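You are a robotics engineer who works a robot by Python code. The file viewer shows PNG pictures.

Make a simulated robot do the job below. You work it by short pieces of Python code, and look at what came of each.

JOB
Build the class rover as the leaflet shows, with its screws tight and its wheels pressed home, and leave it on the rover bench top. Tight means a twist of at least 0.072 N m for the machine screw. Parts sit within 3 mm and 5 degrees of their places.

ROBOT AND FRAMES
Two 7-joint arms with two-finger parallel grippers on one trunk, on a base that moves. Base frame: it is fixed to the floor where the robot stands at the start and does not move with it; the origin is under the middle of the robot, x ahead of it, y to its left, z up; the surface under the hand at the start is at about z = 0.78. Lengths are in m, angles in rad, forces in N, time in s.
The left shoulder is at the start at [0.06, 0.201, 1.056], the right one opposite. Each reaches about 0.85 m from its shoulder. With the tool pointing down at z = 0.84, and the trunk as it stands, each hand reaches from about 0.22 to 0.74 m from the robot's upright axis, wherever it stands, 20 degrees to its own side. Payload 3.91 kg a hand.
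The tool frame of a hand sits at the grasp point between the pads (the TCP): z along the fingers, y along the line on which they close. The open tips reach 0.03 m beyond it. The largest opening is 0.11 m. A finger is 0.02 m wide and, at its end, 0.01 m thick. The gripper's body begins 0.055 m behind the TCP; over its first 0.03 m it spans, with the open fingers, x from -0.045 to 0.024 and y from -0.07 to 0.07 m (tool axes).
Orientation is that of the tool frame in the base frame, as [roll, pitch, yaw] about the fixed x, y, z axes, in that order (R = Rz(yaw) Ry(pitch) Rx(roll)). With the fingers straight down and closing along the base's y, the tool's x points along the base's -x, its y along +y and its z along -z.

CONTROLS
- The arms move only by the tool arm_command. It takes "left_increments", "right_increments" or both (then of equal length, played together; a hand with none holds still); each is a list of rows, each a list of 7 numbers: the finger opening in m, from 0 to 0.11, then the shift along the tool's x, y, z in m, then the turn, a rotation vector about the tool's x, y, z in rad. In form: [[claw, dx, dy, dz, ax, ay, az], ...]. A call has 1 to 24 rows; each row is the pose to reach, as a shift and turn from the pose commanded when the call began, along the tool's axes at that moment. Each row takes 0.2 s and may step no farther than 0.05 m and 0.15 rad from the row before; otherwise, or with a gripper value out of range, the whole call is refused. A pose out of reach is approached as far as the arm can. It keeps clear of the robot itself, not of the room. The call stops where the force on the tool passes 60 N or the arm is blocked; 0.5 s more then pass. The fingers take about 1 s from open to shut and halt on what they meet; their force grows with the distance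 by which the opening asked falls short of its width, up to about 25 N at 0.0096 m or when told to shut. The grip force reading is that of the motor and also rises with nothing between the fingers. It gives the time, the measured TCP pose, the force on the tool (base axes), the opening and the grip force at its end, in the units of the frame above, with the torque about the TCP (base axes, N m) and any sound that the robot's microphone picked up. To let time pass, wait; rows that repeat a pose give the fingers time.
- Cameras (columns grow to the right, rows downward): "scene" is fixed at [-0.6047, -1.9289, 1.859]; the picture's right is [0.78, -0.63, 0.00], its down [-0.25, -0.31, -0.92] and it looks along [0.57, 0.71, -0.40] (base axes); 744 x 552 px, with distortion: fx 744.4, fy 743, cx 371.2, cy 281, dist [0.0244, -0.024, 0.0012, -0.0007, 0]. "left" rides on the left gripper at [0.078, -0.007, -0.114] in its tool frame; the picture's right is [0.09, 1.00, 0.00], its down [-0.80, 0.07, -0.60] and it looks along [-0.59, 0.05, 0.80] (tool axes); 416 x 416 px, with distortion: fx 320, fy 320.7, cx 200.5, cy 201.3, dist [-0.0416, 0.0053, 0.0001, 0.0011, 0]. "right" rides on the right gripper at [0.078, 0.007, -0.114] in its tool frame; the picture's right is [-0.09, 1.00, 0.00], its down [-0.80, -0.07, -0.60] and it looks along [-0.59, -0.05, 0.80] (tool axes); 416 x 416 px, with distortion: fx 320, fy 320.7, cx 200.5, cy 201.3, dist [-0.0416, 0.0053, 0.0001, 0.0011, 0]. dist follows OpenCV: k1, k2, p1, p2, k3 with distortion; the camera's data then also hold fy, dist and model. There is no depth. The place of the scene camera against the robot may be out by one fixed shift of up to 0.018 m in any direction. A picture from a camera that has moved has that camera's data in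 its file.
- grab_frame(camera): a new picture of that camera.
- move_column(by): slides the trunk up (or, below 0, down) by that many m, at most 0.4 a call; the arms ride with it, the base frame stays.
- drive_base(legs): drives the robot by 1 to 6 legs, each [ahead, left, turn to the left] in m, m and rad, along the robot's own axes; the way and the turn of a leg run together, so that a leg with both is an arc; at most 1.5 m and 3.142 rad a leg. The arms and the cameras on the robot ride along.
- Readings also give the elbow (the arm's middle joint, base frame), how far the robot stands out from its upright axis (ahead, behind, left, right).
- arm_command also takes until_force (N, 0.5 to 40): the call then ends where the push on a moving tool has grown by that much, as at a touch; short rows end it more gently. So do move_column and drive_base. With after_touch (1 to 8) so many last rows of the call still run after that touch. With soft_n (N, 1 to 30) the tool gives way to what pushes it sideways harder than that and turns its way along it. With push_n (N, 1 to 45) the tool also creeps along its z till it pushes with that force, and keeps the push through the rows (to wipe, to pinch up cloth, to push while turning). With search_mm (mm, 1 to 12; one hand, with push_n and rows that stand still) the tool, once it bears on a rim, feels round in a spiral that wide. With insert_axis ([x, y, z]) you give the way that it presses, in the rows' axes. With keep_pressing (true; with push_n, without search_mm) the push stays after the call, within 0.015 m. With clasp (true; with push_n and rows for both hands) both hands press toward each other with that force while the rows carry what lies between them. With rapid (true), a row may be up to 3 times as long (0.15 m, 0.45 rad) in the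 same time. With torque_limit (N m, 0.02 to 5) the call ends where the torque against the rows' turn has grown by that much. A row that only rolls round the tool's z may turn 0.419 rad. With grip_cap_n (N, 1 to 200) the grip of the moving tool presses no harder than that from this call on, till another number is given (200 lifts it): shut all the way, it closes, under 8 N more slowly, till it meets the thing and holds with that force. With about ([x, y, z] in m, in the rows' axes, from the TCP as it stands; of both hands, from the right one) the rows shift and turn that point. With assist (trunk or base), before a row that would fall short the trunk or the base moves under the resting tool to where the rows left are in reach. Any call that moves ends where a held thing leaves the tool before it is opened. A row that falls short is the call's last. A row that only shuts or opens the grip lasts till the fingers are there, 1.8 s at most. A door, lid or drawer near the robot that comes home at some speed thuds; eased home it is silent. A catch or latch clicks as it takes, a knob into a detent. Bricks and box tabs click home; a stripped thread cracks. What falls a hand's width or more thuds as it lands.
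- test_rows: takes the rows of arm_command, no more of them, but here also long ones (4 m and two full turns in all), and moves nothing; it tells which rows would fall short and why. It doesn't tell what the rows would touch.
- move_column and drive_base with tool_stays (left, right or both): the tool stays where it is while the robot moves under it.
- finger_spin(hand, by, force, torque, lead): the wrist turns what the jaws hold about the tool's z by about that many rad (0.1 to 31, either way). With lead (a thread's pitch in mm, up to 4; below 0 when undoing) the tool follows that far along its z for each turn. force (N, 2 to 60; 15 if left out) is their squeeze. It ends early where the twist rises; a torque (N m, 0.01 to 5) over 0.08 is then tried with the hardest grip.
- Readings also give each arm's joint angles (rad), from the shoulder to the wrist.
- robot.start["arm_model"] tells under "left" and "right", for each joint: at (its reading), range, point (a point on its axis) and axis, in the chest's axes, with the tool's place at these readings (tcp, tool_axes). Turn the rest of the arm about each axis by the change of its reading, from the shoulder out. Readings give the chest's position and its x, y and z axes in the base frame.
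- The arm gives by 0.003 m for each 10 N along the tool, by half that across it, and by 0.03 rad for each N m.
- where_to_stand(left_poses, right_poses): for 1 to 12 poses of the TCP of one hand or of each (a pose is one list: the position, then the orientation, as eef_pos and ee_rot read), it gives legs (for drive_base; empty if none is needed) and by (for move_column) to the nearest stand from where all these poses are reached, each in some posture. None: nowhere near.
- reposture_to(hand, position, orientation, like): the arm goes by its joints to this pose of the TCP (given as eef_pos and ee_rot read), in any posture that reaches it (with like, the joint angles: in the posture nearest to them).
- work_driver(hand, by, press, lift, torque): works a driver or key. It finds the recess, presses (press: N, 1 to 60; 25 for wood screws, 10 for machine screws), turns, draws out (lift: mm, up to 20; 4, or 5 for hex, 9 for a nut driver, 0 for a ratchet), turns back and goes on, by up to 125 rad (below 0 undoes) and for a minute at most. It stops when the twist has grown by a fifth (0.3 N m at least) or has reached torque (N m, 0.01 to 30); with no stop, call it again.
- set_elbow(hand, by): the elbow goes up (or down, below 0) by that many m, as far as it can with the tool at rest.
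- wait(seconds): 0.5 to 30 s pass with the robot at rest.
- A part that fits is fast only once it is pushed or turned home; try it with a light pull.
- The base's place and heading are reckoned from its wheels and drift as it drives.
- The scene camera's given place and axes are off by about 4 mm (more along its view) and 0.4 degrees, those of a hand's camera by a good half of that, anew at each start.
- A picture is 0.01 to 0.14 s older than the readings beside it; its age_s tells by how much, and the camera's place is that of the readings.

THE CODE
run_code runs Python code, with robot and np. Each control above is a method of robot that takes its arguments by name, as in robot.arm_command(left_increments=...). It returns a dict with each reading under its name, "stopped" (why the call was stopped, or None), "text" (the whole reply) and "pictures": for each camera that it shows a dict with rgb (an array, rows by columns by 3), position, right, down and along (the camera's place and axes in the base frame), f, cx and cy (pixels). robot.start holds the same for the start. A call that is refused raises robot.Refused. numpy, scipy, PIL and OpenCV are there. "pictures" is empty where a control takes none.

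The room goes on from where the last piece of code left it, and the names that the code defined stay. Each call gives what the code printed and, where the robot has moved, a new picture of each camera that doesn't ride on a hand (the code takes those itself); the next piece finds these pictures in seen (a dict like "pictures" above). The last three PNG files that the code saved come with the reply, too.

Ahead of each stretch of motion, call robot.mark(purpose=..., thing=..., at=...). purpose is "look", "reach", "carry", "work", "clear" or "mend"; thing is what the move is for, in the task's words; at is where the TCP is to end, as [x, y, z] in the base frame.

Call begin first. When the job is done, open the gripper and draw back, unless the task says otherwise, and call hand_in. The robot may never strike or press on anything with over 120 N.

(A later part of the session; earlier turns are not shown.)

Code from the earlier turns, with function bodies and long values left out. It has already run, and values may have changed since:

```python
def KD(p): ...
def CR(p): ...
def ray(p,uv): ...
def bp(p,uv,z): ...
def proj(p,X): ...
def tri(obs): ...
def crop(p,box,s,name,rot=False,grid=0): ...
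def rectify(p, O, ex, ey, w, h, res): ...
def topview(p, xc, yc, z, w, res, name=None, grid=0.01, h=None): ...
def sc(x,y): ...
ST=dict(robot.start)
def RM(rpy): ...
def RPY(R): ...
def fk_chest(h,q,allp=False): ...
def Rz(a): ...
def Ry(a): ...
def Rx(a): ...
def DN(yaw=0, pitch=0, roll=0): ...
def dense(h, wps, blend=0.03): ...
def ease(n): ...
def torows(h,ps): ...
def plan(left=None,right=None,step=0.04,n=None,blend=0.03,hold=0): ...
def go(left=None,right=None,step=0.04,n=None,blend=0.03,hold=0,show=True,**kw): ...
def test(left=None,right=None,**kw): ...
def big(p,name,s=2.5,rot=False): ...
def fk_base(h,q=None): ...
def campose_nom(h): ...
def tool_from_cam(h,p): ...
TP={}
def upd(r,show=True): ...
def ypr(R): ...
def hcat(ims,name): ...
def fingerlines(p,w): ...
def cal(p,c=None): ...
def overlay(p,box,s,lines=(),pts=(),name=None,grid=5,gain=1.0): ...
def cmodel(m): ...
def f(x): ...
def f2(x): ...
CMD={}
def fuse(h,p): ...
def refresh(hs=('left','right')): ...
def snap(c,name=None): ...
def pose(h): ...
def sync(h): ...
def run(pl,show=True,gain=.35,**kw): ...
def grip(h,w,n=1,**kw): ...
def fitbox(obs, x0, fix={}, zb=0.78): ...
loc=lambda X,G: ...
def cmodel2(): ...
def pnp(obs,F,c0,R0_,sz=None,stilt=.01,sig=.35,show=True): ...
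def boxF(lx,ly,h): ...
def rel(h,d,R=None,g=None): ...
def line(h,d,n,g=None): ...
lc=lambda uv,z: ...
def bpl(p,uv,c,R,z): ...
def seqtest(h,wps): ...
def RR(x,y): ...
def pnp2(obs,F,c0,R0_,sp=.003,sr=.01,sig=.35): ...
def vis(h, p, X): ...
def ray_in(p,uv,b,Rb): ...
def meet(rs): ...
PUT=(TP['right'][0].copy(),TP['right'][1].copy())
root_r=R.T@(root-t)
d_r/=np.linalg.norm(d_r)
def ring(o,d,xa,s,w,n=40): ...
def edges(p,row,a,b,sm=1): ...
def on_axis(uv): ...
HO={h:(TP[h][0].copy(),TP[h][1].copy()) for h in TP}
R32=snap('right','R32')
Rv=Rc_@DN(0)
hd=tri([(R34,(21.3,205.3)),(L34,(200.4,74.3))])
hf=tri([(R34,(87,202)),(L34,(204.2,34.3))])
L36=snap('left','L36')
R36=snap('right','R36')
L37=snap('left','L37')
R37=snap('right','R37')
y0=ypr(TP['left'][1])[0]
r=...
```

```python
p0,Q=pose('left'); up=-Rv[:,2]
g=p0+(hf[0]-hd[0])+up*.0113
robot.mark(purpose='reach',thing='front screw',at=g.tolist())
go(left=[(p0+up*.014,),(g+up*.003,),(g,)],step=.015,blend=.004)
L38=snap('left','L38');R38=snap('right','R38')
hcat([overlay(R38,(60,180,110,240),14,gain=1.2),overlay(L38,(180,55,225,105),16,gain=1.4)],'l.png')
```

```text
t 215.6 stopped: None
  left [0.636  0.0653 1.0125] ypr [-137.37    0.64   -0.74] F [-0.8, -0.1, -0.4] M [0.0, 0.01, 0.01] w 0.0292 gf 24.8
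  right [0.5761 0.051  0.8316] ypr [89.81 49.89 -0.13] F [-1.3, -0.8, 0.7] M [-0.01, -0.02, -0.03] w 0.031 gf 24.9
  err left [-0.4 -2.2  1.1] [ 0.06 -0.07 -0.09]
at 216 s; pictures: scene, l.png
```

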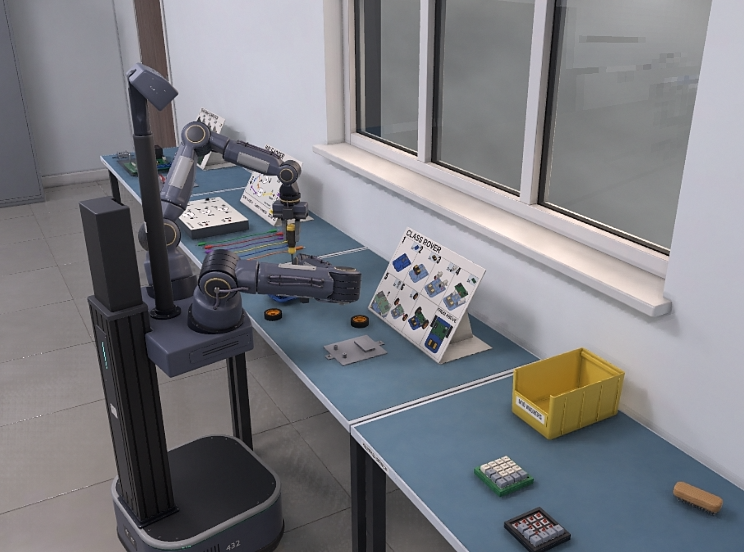

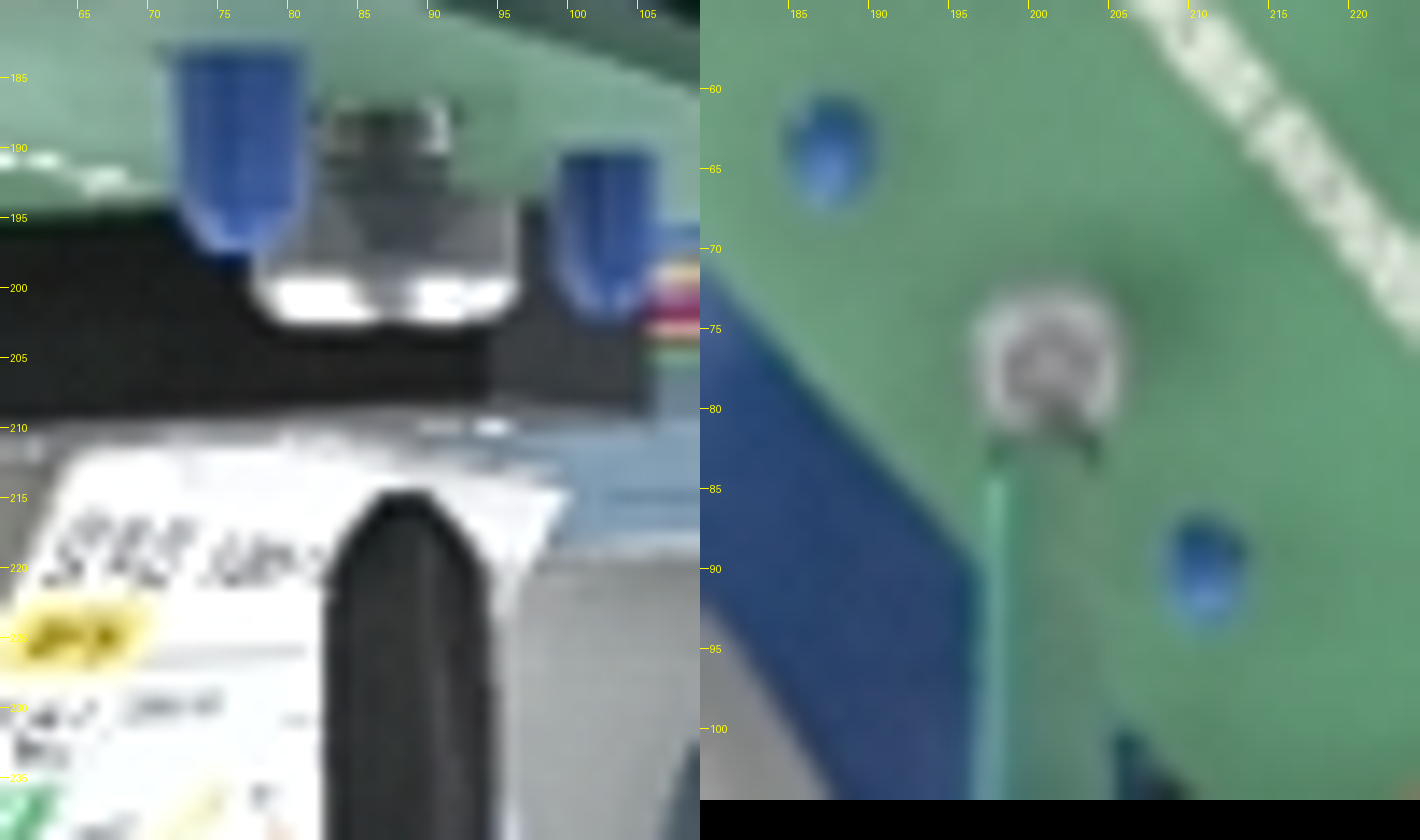

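```python
tp=tri([(R38,(88.3,214.5)),(L38,(201,79.3))]);h2=tri([(R38,(87.2,202)),(L38,(201.3,77))]);print((tp[0]-h2[0])*1000)
robot.mark(purpose='work',thing='front screw',at=(TP['left'][0]-[0,0,.012]).tolist())
r=robot.work_driver(hand='left',by=45,press=10,lift=4,torque=0.12)
upd(r);sync('left');print(ST['left_joint angles'])
R39=snap('right','R39')
overlay(R39,(0,165,120,260),11,gain=1.2,name='r.png')
```

```text
[-0.3466 -0.1155  5.96  ]
t 270.6 stopped: None
  left [0.6359 0.0671 1.0078] ypr [173.97   0.72  -0.2 ] F [0.8, -1.0, 0.0] M [0.0, 0.02, -0.01] w 0.0292 gf 25.2
  right [0.5761 0.0511 0.8316] ypr [89.76 49.89 -0.17] F [0.5, -0.2, -0.9] M [0.0, 0.02, 0.05] w 0.031 gf 24.7
  > turned: 14.067
[0.0, 0.66, 0.607, 1.604, -0.688, 1.276, -2.391]
at 271 s; pictures: scene, r.png
```

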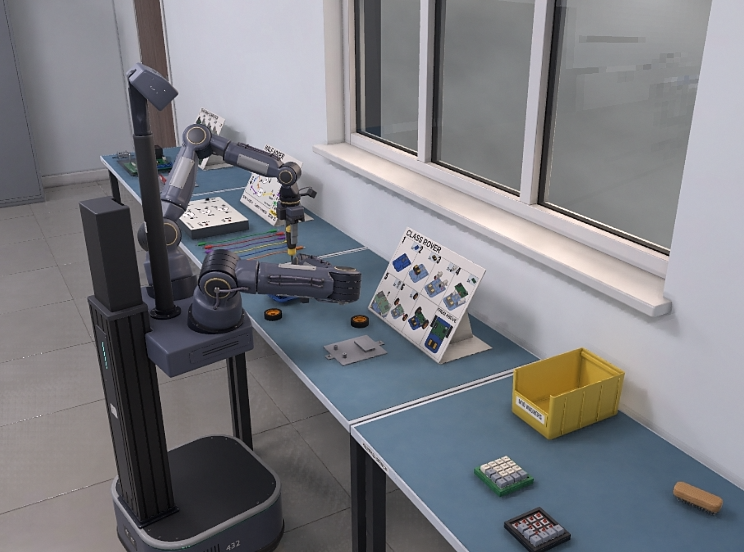

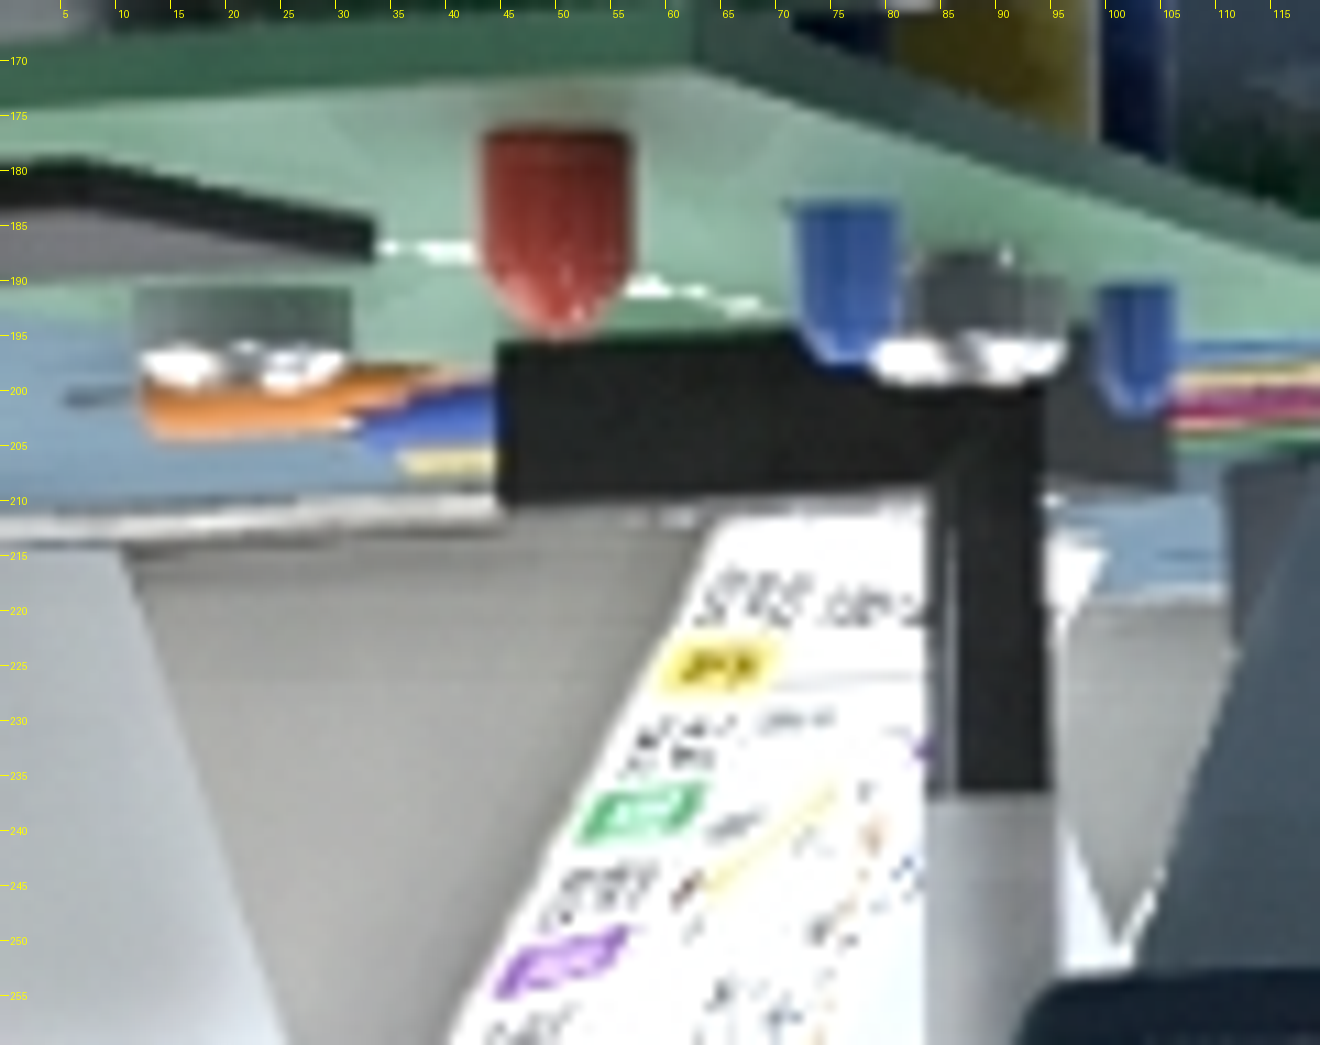

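```python
r=robot.work_driver(hand='left',by=25,press=10,lift=4,torque=0.12)
upd(r);sync('left');print(ST['left_joint angles'])
R40=snap('right','R40')
overlay(R40,(0,165,120,260),11,gain=1.2,name='r.png')
```

```text
t 302.3 stopped: the twist has grown
  left [0.6354 0.0651 1.0001] ypr [-32.81  -1.52  -0.24] F [0.0, 0.2, -0.8] M [-0.1, 0.03, 0.01] w 0.0292 gf 24.5
  right [0.5761 0.0511 0.8316] ypr [89.83 49.88 -0.13] F [0.0, -0.5, 0.2] M [0.0, 0.04, 0.01] w 0.031 gf 24.6
  > turned: 11.362
  > stopped: the twist has grown
[-0.386, 0.599, 0.042, 1.606, -0.375, 1.14, 0.052]
at 302 s; pictures: scene, r.png
```

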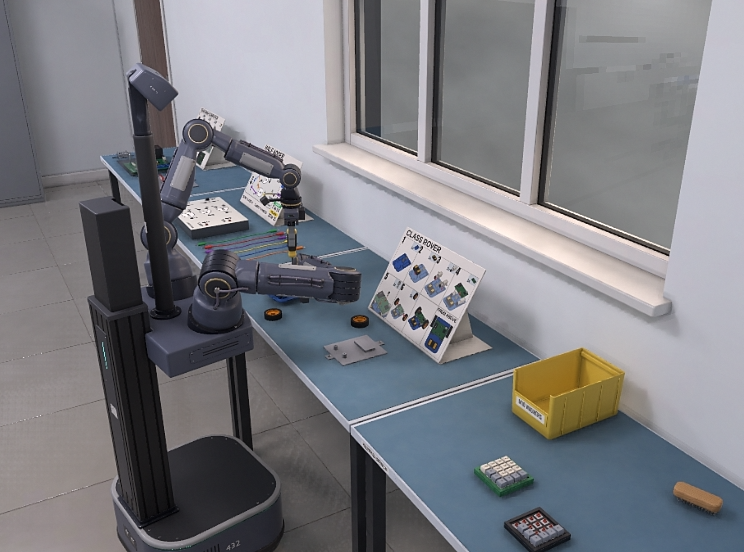

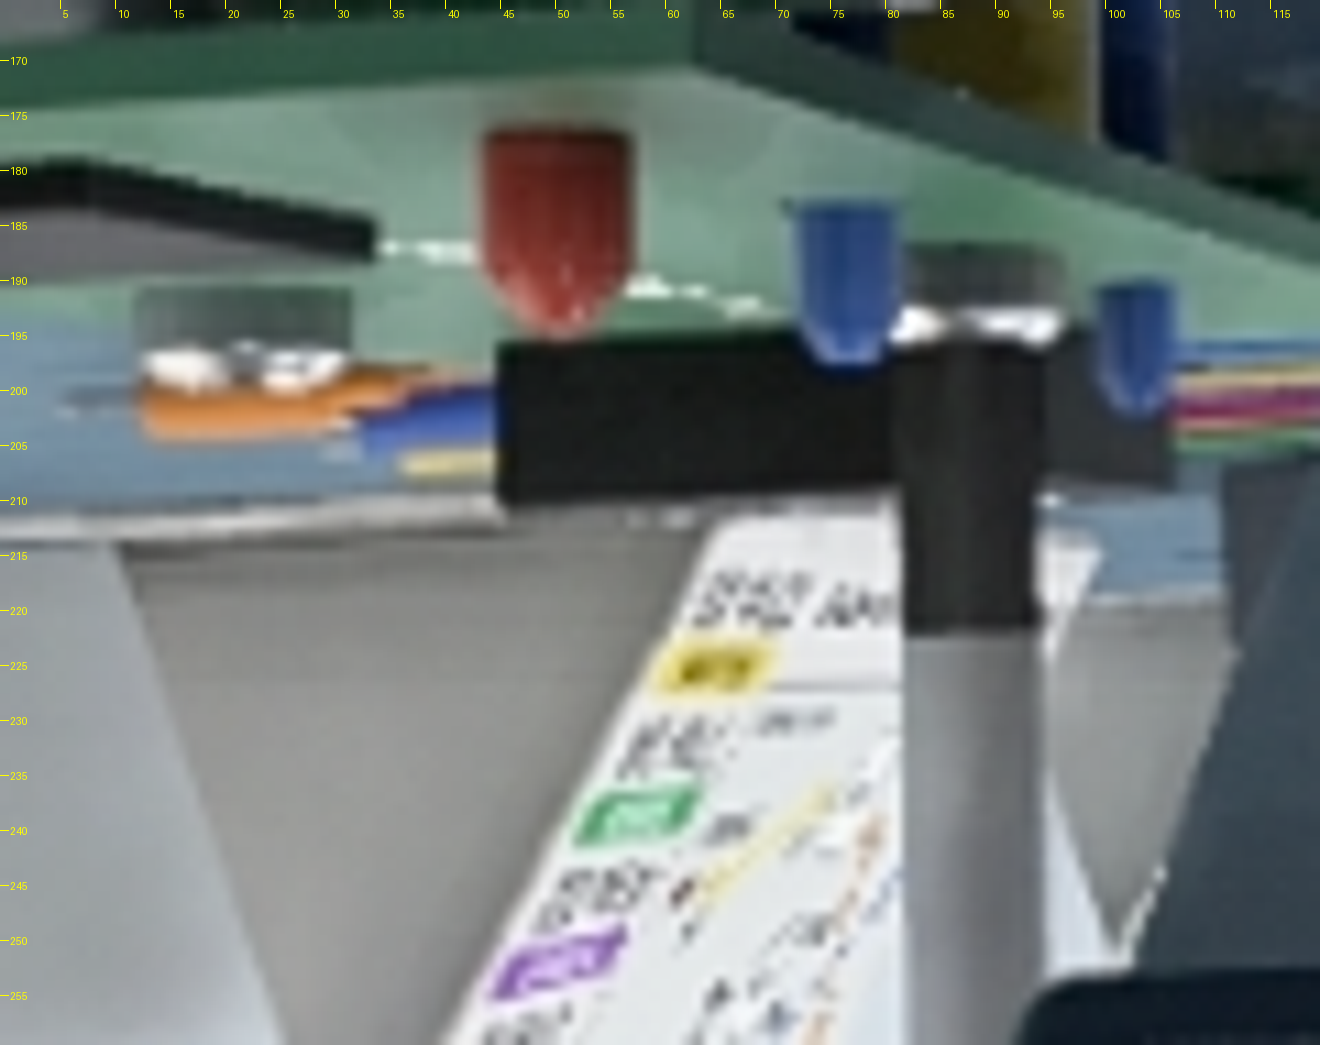

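```python
y0=ypr(TP['left'][1])[0]
r=robot.arm_command(left_increments=[[0,0,0,0,0,0,0]]*4+[[0,0,0,0,0,0,.025*(i+1)] for i in range(16)],push_n=10,torque_limit=0.10)
upd(r);sync('left');print('turned deg',y0-ypr(TP['left'][1])[0])
L40=snap('left','L40');R41=snap('right','R41')
big(L40,'l.png',3);big(R41,'r.png',3)
```

```text
t 305.5 stopped: stopped in row 12 (left hand): the torque grew by the amount asked; the commanded pose is now the measured one
  left [0.6353 0.0649 1.0001] ypr [-42.1   -1.63  -0.32] F [0.4, -0.7, -0.7] M [-0.05, 0.0, 0.07] w 0.0292 gf 25.4
  right [0.5761 0.0511 0.8316] ypr [89.8  49.89 -0.12] F [-1.0, 0.8, 0.2] M [0.02, 0.07, -0.05] w 0.031 gf 25.2
  > stopped in row 12 (left hand): the torque grew by the amount asked; the commanded pose is now the measured one
turned deg 9.29
at 306 s; pictures: scene, l.png, r.png
```

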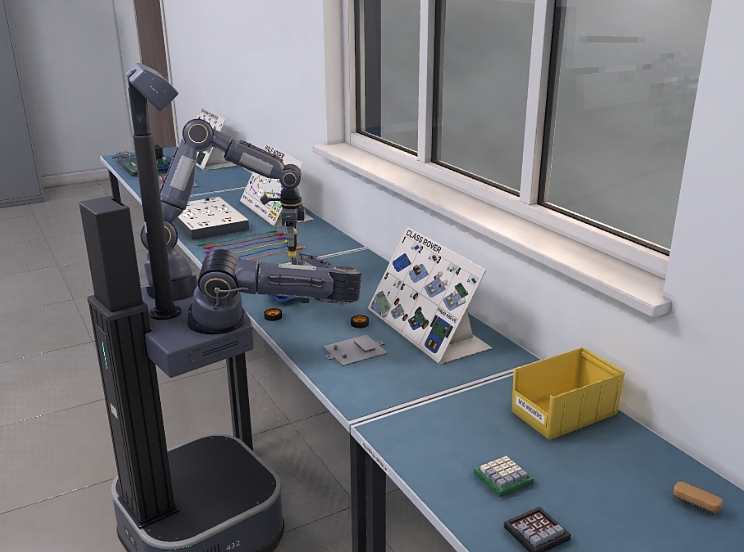

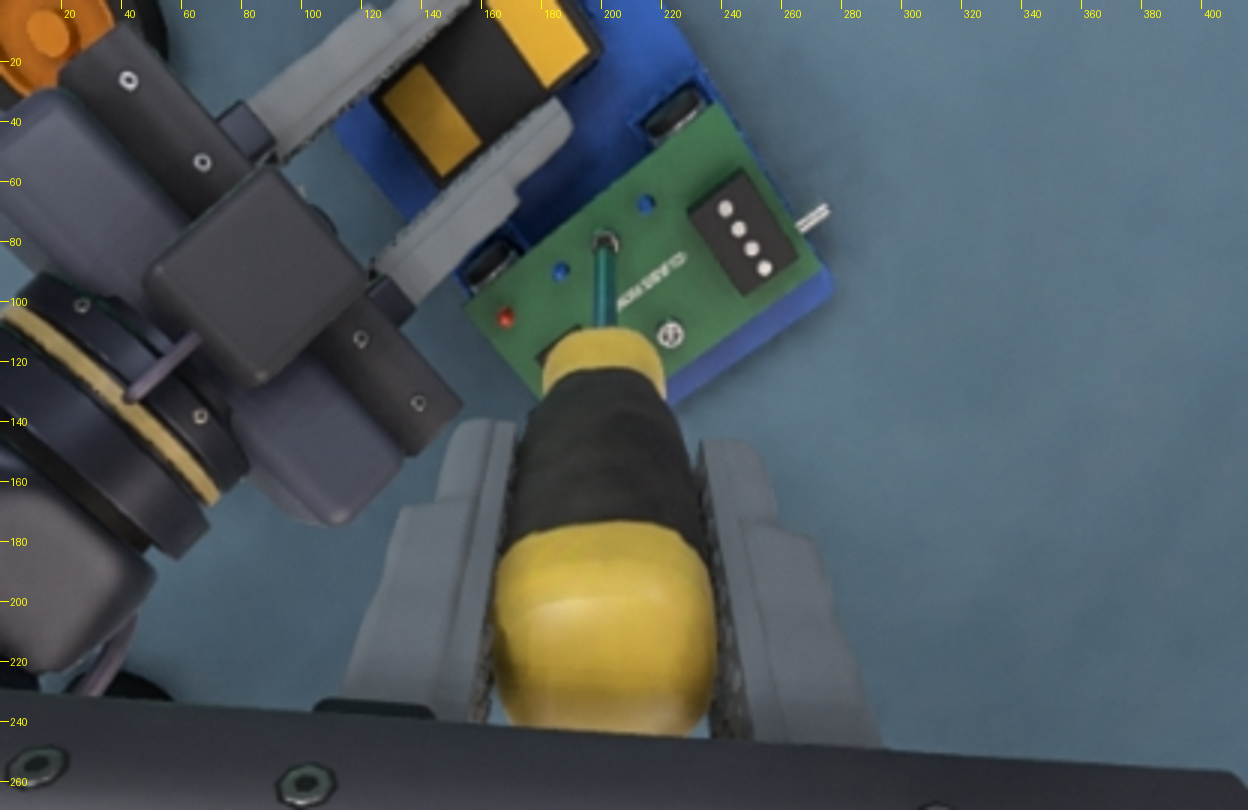

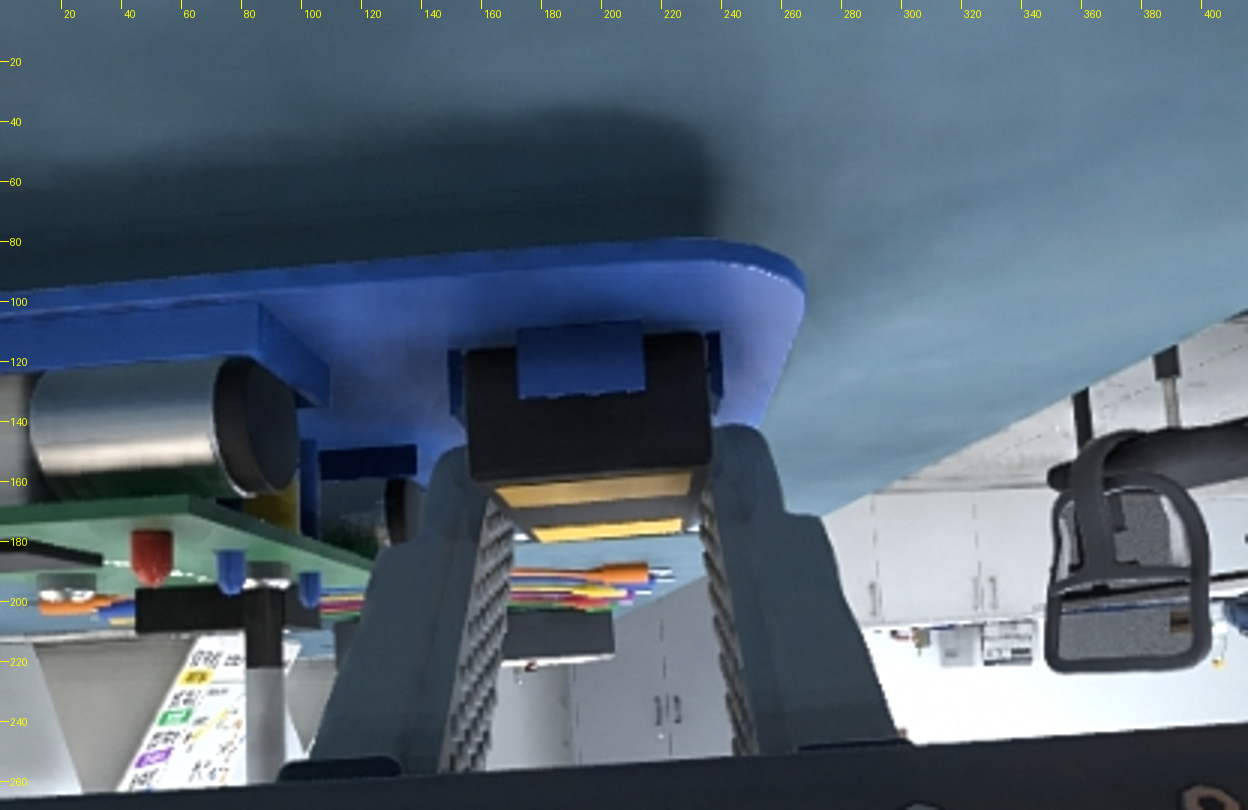

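```python
robot.mark(purpose='clear',thing='front screw and rover',at=(TP['left'][0]+[0,0,.02]).tolist())
p0,Q=pose('left');q0,Qr=pose('right')
run({'left':[(p0+[0,0,z],Q,0) for z in(.004,.012,.02,.025)],'right':[(q0,Qr,.044)]*4},show=False)
tl,Rl_=HO['left'];tr,Rr_=HO['right']
wr=[(q0-Qr[:,2]*.10,None,.055),(tr-Rr_[:,2]*.11,Rr_),(tr-Rr_[:,2]*.012,)]
wl=[(tl,Rl_)]
pl=plan(right=wr,step=.035,blend=.025);n=len(pl['right'])
lp=plan(left=wl,n=n-5)['left'];pl['left']=[(*pose('left'),0.)]*3+lp+[lp[-1]]*2
for a,b in zip(pl['left'],pl['right']):
    sh=[a[0]+a[1][:,2]*s for s in np.linspace(0,.178,24)]; fg=[b[0]+b[1]@[0,y,z] for y in(-.035,.035) for z in(.03,0,-.03)]+[b[0]+b[1]@[x,y,-.06] for x in(-.045,.024) for y in(-.07,0,.07)]+[b[0]+b[1]@[.078,0,-.114]]
    print(round(min(np.linalg.norm(u-v) for u in sh for v in fg),3),end=' ')
print(robot.test_rows(**{h+'_increments':torows(h,ps) for h,ps in pl.items()})['text'])
```

```text
0.034 0.032 0.051 0.067 0.069 0.072 0.081 0.095 0.096 0.07 0.046 0.037 0.035 every row is in reach
at 307 s; pictures: scene
```

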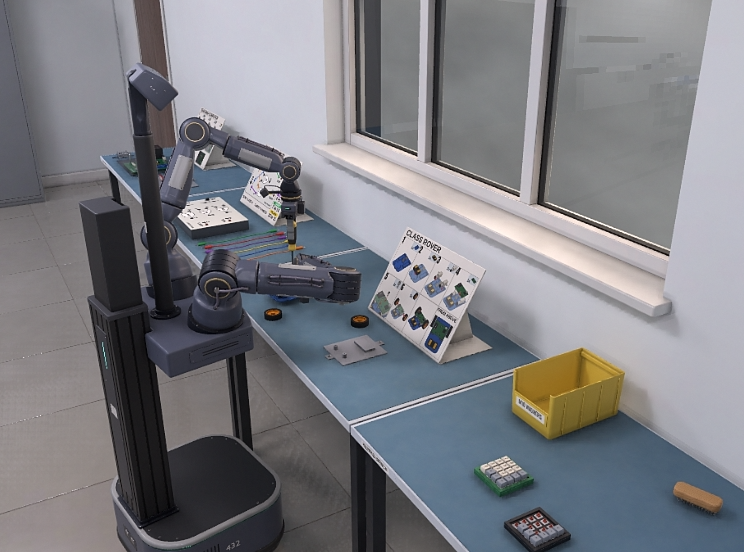

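```python
wr=[(q0-Qr[:,2]*.10,),(tr-Rr_[:,2]*.11,Rr_),(tr,)]
pl=plan(right=wr,step=.035,blend=.025);n=len(pl['right'])
pl['right']=[(a,b,.044 if i<4 else .056) for i,(a,b,_) in enumerate(pl['right'])]
lp=plan(left=wl,n=n-6)['left'];pl['left']=[(*pose('left'),0.)]*3+lp+[lp[-1]]*3
robot.mark(purpose='carry',thing='screwdriver, back to the right hand',at=tl.tolist())
run(pl)
R42=snap('right','R42')
hcat([overlay(R32,(130,0,270,265),4),overlay(R42,(130,0,270,265),4)],'b.png')
```

```text
Traceback (most recent call last):
  File "code94", line 7, in <module>
    run(pl)
    ~~~^^^^
  File "code16", line 33, in run
    r=robot.arm_command(**{h+'_increments':torows(h,ps) for h,ps in pl.items()},**kw)
Refused: row 6 steps farther than a row can; nothing moved
at 307 s; pictures: scene
```

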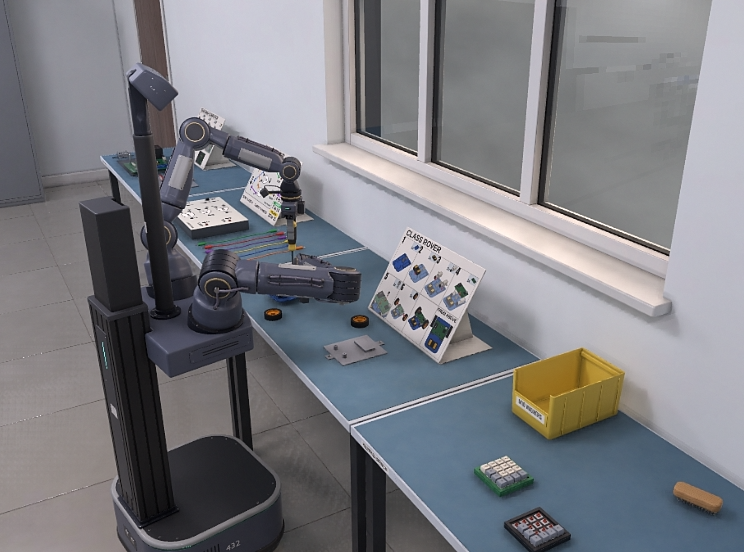

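```python
n=16
pl=plan(right=wr,n=n,blend=.025)
pl['right']=[(a,b,.044 if i<5 else .056) for i,(a,b,_) in enumerate(pl['right'])]
lp=plan(left=wl,n=n-6)['left'];pl['left']=[(*pose('left'),0.)]*3+lp+[lp[-1]]*3
ds=[]
for a,b in zip(pl['left'],pl['right']):
    sh=[a[0]+a[1][:,2]*s for s in np.linspace(0,.178,24)]; fg=[b[0]+b[1]@[0,y,z] for y in(-.035,.035) for z in(.03,0,-.03)]+[b[0]+b[1]@[x,y,-.06] for x in(-.045,.024) for y in(-.07,0,.07)]+[b[0]+b[1]@[.078,0,-.114]]
    ds.append(round(min(np.linalg.norm(u-v) for u in sh for v in fg),3))
print(ds); assert min(ds)>.028
run(pl)
R42=snap('right','R42')
hcat([overlay(R32,(130,0,270,265),4),overlay(R42,(130,0,270,265),4)],'b.png')
```

```text
[np.float64(0.033), np.float64(0.031), np.float64(0.042), np.float64(0.058), np.float64(0.065), np.float64(0.065), np.float64(0.068), np.float64(0.075), np.float64(0.085), np.float64(0.097), np.float64(0.095), np.float64(0.074), np.float64(0.051), np.float64(0.037), np.float64(0.034), np.float64(0.035)]
t 310.2 stopped: None
  left [0.5993 0.1082 1.0662] ypr [  0.01  -0.87 -35.01] F [0.2, 0.5, -0.7] M [0.06, -0.02, 0.02] w 0.0292 gf 24.8
  right [0.5994 0.0565 1.0303] ypr [90.31 73.32 -0.29] F [-0.4, -0.2, 0.2] M [0.0, 0.01, 0.02] w 0.0558 gf 0.1
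  err right [0.1 1.9 0.4] [-0.28 -0.41  0.18]
  err left [-0.1 -1.  -0.5] [ 0.11  0.04 -0.2 ]
at 310 s; pictures: scene, b.png
```

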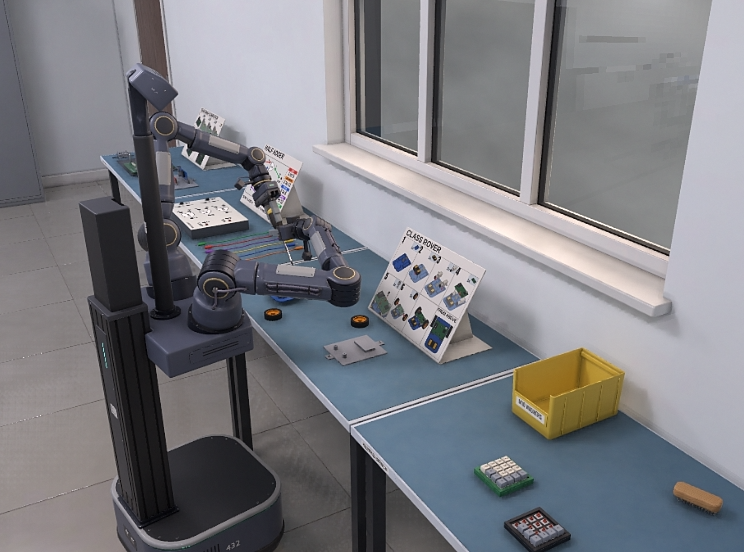

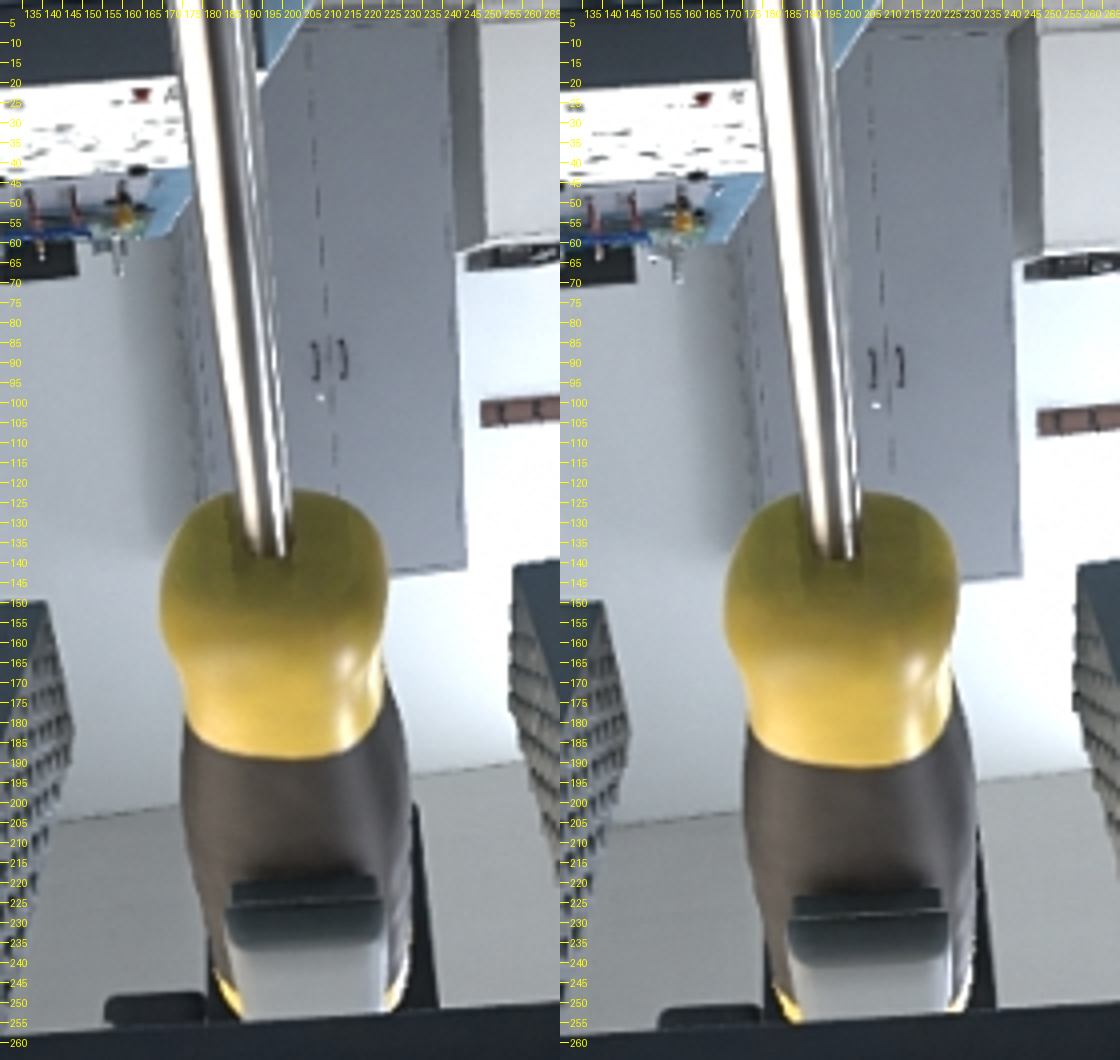

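```python
grip('right',0.0,show=False)
assert .024<ST['right_grip_width']<.031
robot.mark(purpose='clear',thing='screwdriver handle',at=(TP['left'][0]-TP['left'][1][:,2]*.08).tolist())
grip('left',.075,show=False)
p0,Q=pose('left');q0,Qr=pose('right')
tp_,Rp_=PUT
wl=[(p0-Q[:,2]*.085,),([.54,.14,1.06],DN(60,-25))]
wr=[([.68,-.09,.98],DN(20,35)),(tp_+[-.02,.004,.06],Rp_),(tp_+[0,0,.008],)]
rp=plan(right=wr,step=.048,blend=.025)['right'];n=len(rp)+4
pl={'right':[(q0,Qr,0.)]*4+rp}
l1=[(p0-Q[:,2]*s,Q,.075) for s in(.012,.035,.06,.08)]
CMD['left']=(l1[-1][0],Q); l2=plan(left=[(p0-Q[:,2]*.095,),wl[1]],n=n-4,blend=.01)['left']; CMD['left']=(p0,Q)
pl['left']=l1+l2
print(n,robot.test_rows(**{h+'_increments':torows(h,ps) for h,ps in pl.items()})['text'])
ds=[]
for a,b in zip(pl['left'],pl['right']):
    o_=b[0]+b[1]@root_r;d_=b[1]@d_r
    sh=[o_+d_*s for s in np.linspace(-.102,.1,24)]; fg=[a[0]+a[1]@[0,y,z] for y in(-.043,.043) for z in(.03,0,-.03)]
    ds.append(round(float(min(np.linalg.norm(u-v) for u in sh for v in fg)),3))
print(ds)
```

```text
22 every row is in reach
[0.042, 0.043, 0.043, 0.048, 0.054, 0.064, 0.075, 0.091, 0.11, 0.131, 0.154, 0.179, 0.202, 0.224, 0.243, 0.264, 0.28, 0.288, 0.296, 0.314, 0.331, 0.338]
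at 313 s; pictures: scene
```

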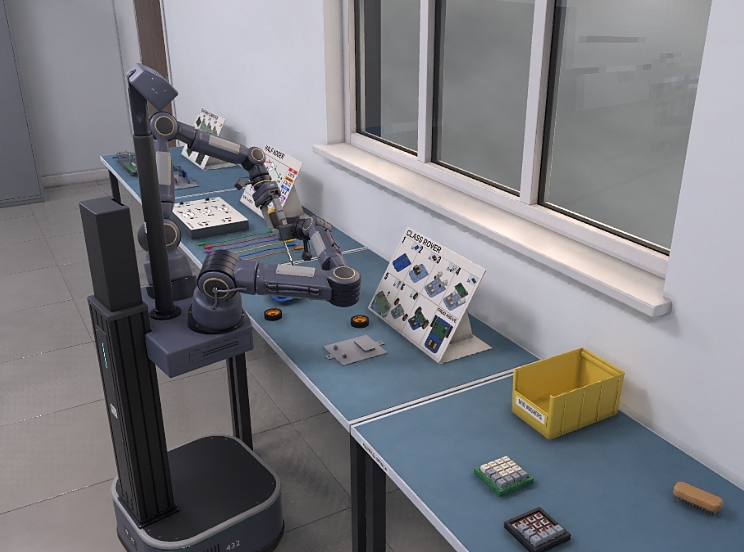

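```python
import inspect
for h in pl:
    print(h); 
    for p,R,g in pl[h][::3]+[pl[h][-1]]: print(np.round(p,3),np.round(ypr(R),1),round(g,3))
robot.mark(purpose='carry',thing='screwdriver',at=[float(x) for x in PUT[0]])
r=run(pl)
pr=snap('right','put1r'); pL=snap('left','put1l')
big(pr,'a.png',2); big(pL,'b.png',2)
```

```text
right
[0.599 0.055 1.03 ] [90.2 73.5 -0. ] 0.0
[0.599 0.055 1.03 ] [90.2 73.5 -0. ] 0.0
[0.615 0.027 1.02 ] [76.9 66.6  3.7] 0.0
[ 0.639 -0.016  1.006] [55.9 54.7  6.1] 0.0
[ 0.663 -0.059  0.991] [34.8 42.8  4.1] 0.0
[ 0.696 -0.097  0.96 ] [14.2 32.5  0.5] 0.0
[ 0.753 -0.124  0.886] [-7.  23.3  0.3] 0.0
[ 0.78  -0.132  0.825] [-9.8 22.1  0. ] 0.0
[ 0.78  -0.132  0.825] [-9.8 22.1  0. ] 0.0
left
[0.599 0.116 1.076] [  0.1  -0.8 -35.1] 0.075
[0.6   0.155 1.132] [  0.1  -0.8 -35.1] 0.075
[0.595 0.161 1.137] [  7.   -5.  -33.1] 0.075
[0.583 0.157 1.12 ] [ 20.9 -12.7 -27.6] 0.075
[0.571 0.152 1.103] [ 33.2 -18.4 -20.7] 0.075
[0.559 0.147 1.086] [ 44.3 -22.2 -12.9] 0.075
[0.546 0.143 1.069] [ 54.7 -24.4  -4.6] 0.075
[0.54 0.14 1.06] [ 60. -25.   0.] 0.075
[0.54 0.14 1.06] [ 60. -25.   0.] 0.075
t 317.7 stopped: None
  left [0.5395 0.141  1.0599] ypr [ 60.18 -25.12   0.21] F [0.2, -0.6, -0.7] M [0.03, -0.05, -0.01] w 0.0751 gf 0.1
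  right [ 0.7801 -0.132   0.8244] ypr [-9.68 22.19 -0.04] F [0.2, -1.2, 0.3] M [0.0, 0.02, 0.04] w 0.0278 gf 24.5
  err right [-0.1 -0.4 -0.7] [-0.06 -0.09  0.15]
  err left [-0.5  1.  -0.1] [-0.    0.24  0.18]
at 318 s; pictures: scene, a.png, b.png
```

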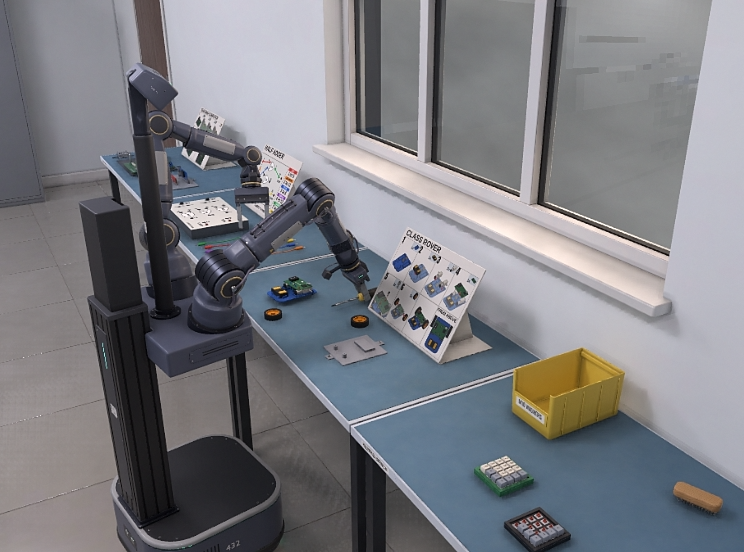

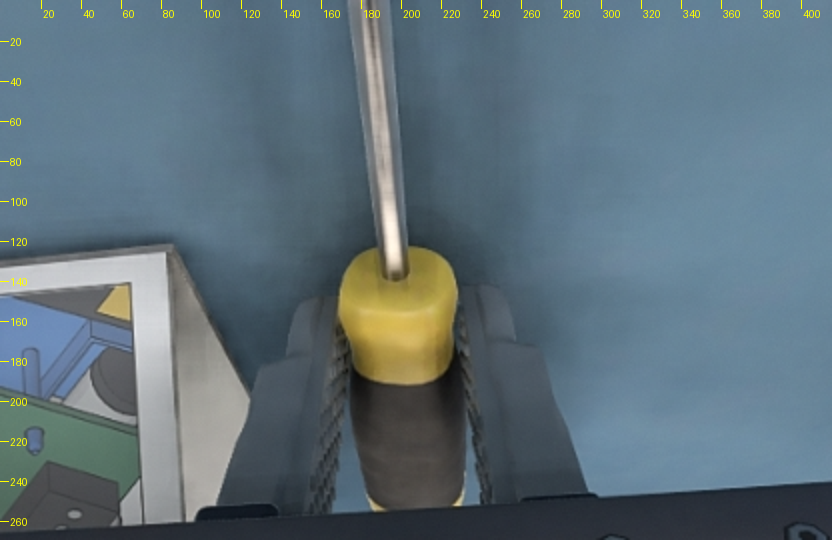

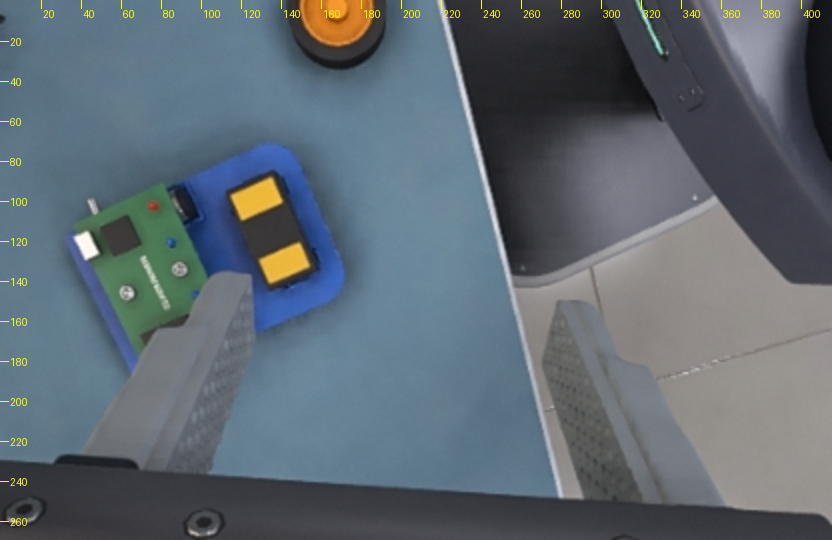

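```python
robot.mark(purpose='carry',thing='screwdriver',at=[0.780,-0.1315,0.815])
r=run(line('right',[0,0,-0.0125],5),until_force=2.5)
pr=snap('right','put2r'); big(pr,'a.png',2)
```

```text
t 319.2 stopped: None
  left [0.5396 0.1409 1.06  ] ypr [ 60.18 -25.12   0.16] F [-0.4, -1.0, 0.5] M [0.01, 0.01, -0.02] w 0.0751 gf 0.0
  right [ 0.781  -0.1305  0.8126] ypr [-9.73 22.2   0.02] F [1.9, -1.1, 1.1] M [-0.01, -0.06, 0.02] w 0.0278 gf 25.3
  err right [0.8 1.2 0.3] [ 0.02 -0.08  0.05]
at 319 s; pictures: scene, a.png
```

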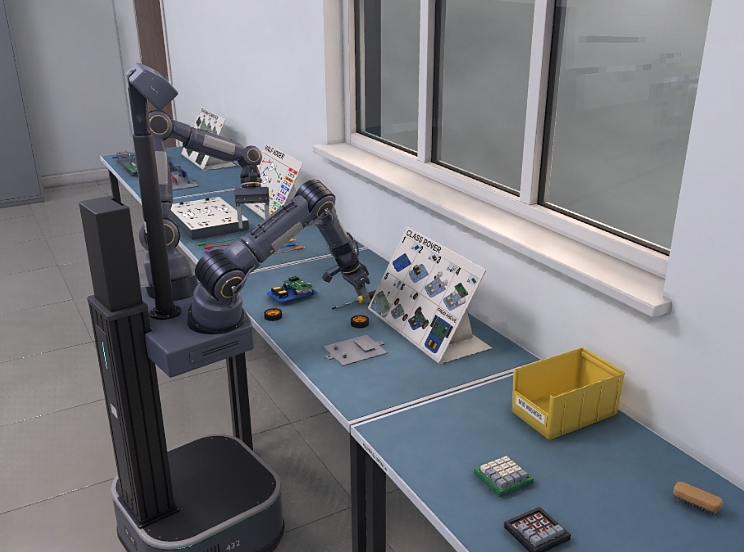

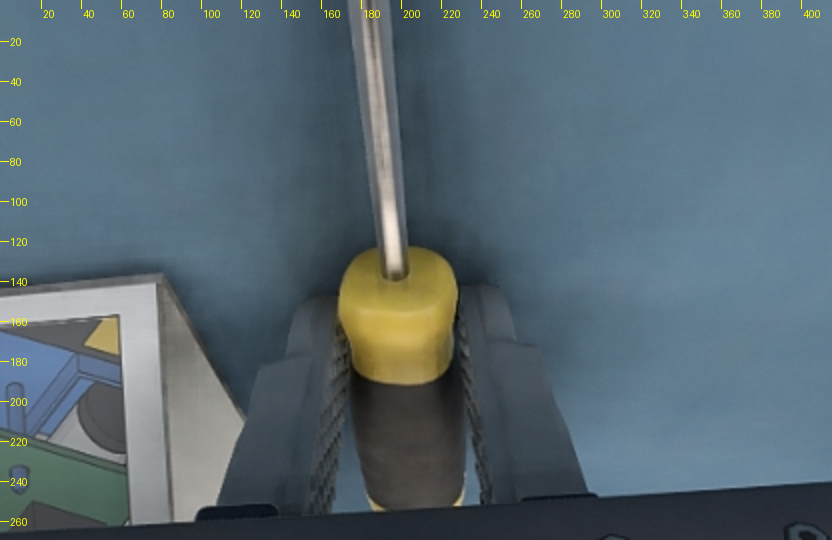

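```python
p,R=TP['right']
print(root_r,d_r)
root=p+R@root_r; d=R@d_r
print('root',root,'dir',d)
for s in (-0.1,-0.05,-0.01,0.01,0.05,0.1): print(s,root+d*s)
print('corners',[np.round(p+R@np.array([x,0,0.03]),4) for x in(-.01,.01)])
r=robot.wait(seconds=0.5); print(r['text'][:600])
```

```text
[0.0209 0.     0.0165] [ 0.9475  0.     -0.3198]
root [ 0.768  -0.1283  0.7895] dir [-0.9837  0.1687 -0.0619]
-0.1 [ 0.8664 -0.1452  0.7957]
-0.05 [ 0.8172 -0.1367  0.7926]
-0.01 [ 0.7779 -0.13    0.7901]
0.01 [ 0.7582 -0.1266  0.7889]
0.05 [ 0.7189 -0.1199  0.7864]
0.1 [ 0.6697 -0.1114  0.7833]
corners [array([ 0.8013, -0.134 ,  0.7886]), array([ 0.783 , -0.1309,  0.7811])]
t: 319.7
left_eef_pos: [0.5399, 0.1408, 1.0602]
left_ee_rot: [3.138, -0.438, -2.089]
left_contact_force: [0.0, 0.3, 0.0]
left_mean force: [-0.28, 0.23, 0.19]
left_moment: [0.01, 0.01, -0.02]
left_grip_width: 0.0751
left_finger_force: 0.1
left_joint angles: [-0.162, 0.22, -0.023, 1.836, 0.072, 1.292, 1.206]
left_elbow: [0.3082, 0.3036, 1.3726]
right_eef_pos: [0.781, -0.1307, 0.8129]
right_ee_rot: [-3.142, 0.387, 2.972]
right_contact_force: [1.1, 0.2, 0.9]
right_mean force: [0.6, -0.54, 0.87]
right_moment: [0.0, -0.03, -0.02]
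right_grip_width: 0.0278
right_finger_force: 25.0
right_joint angles:
at 320 s; pictures: scene
```

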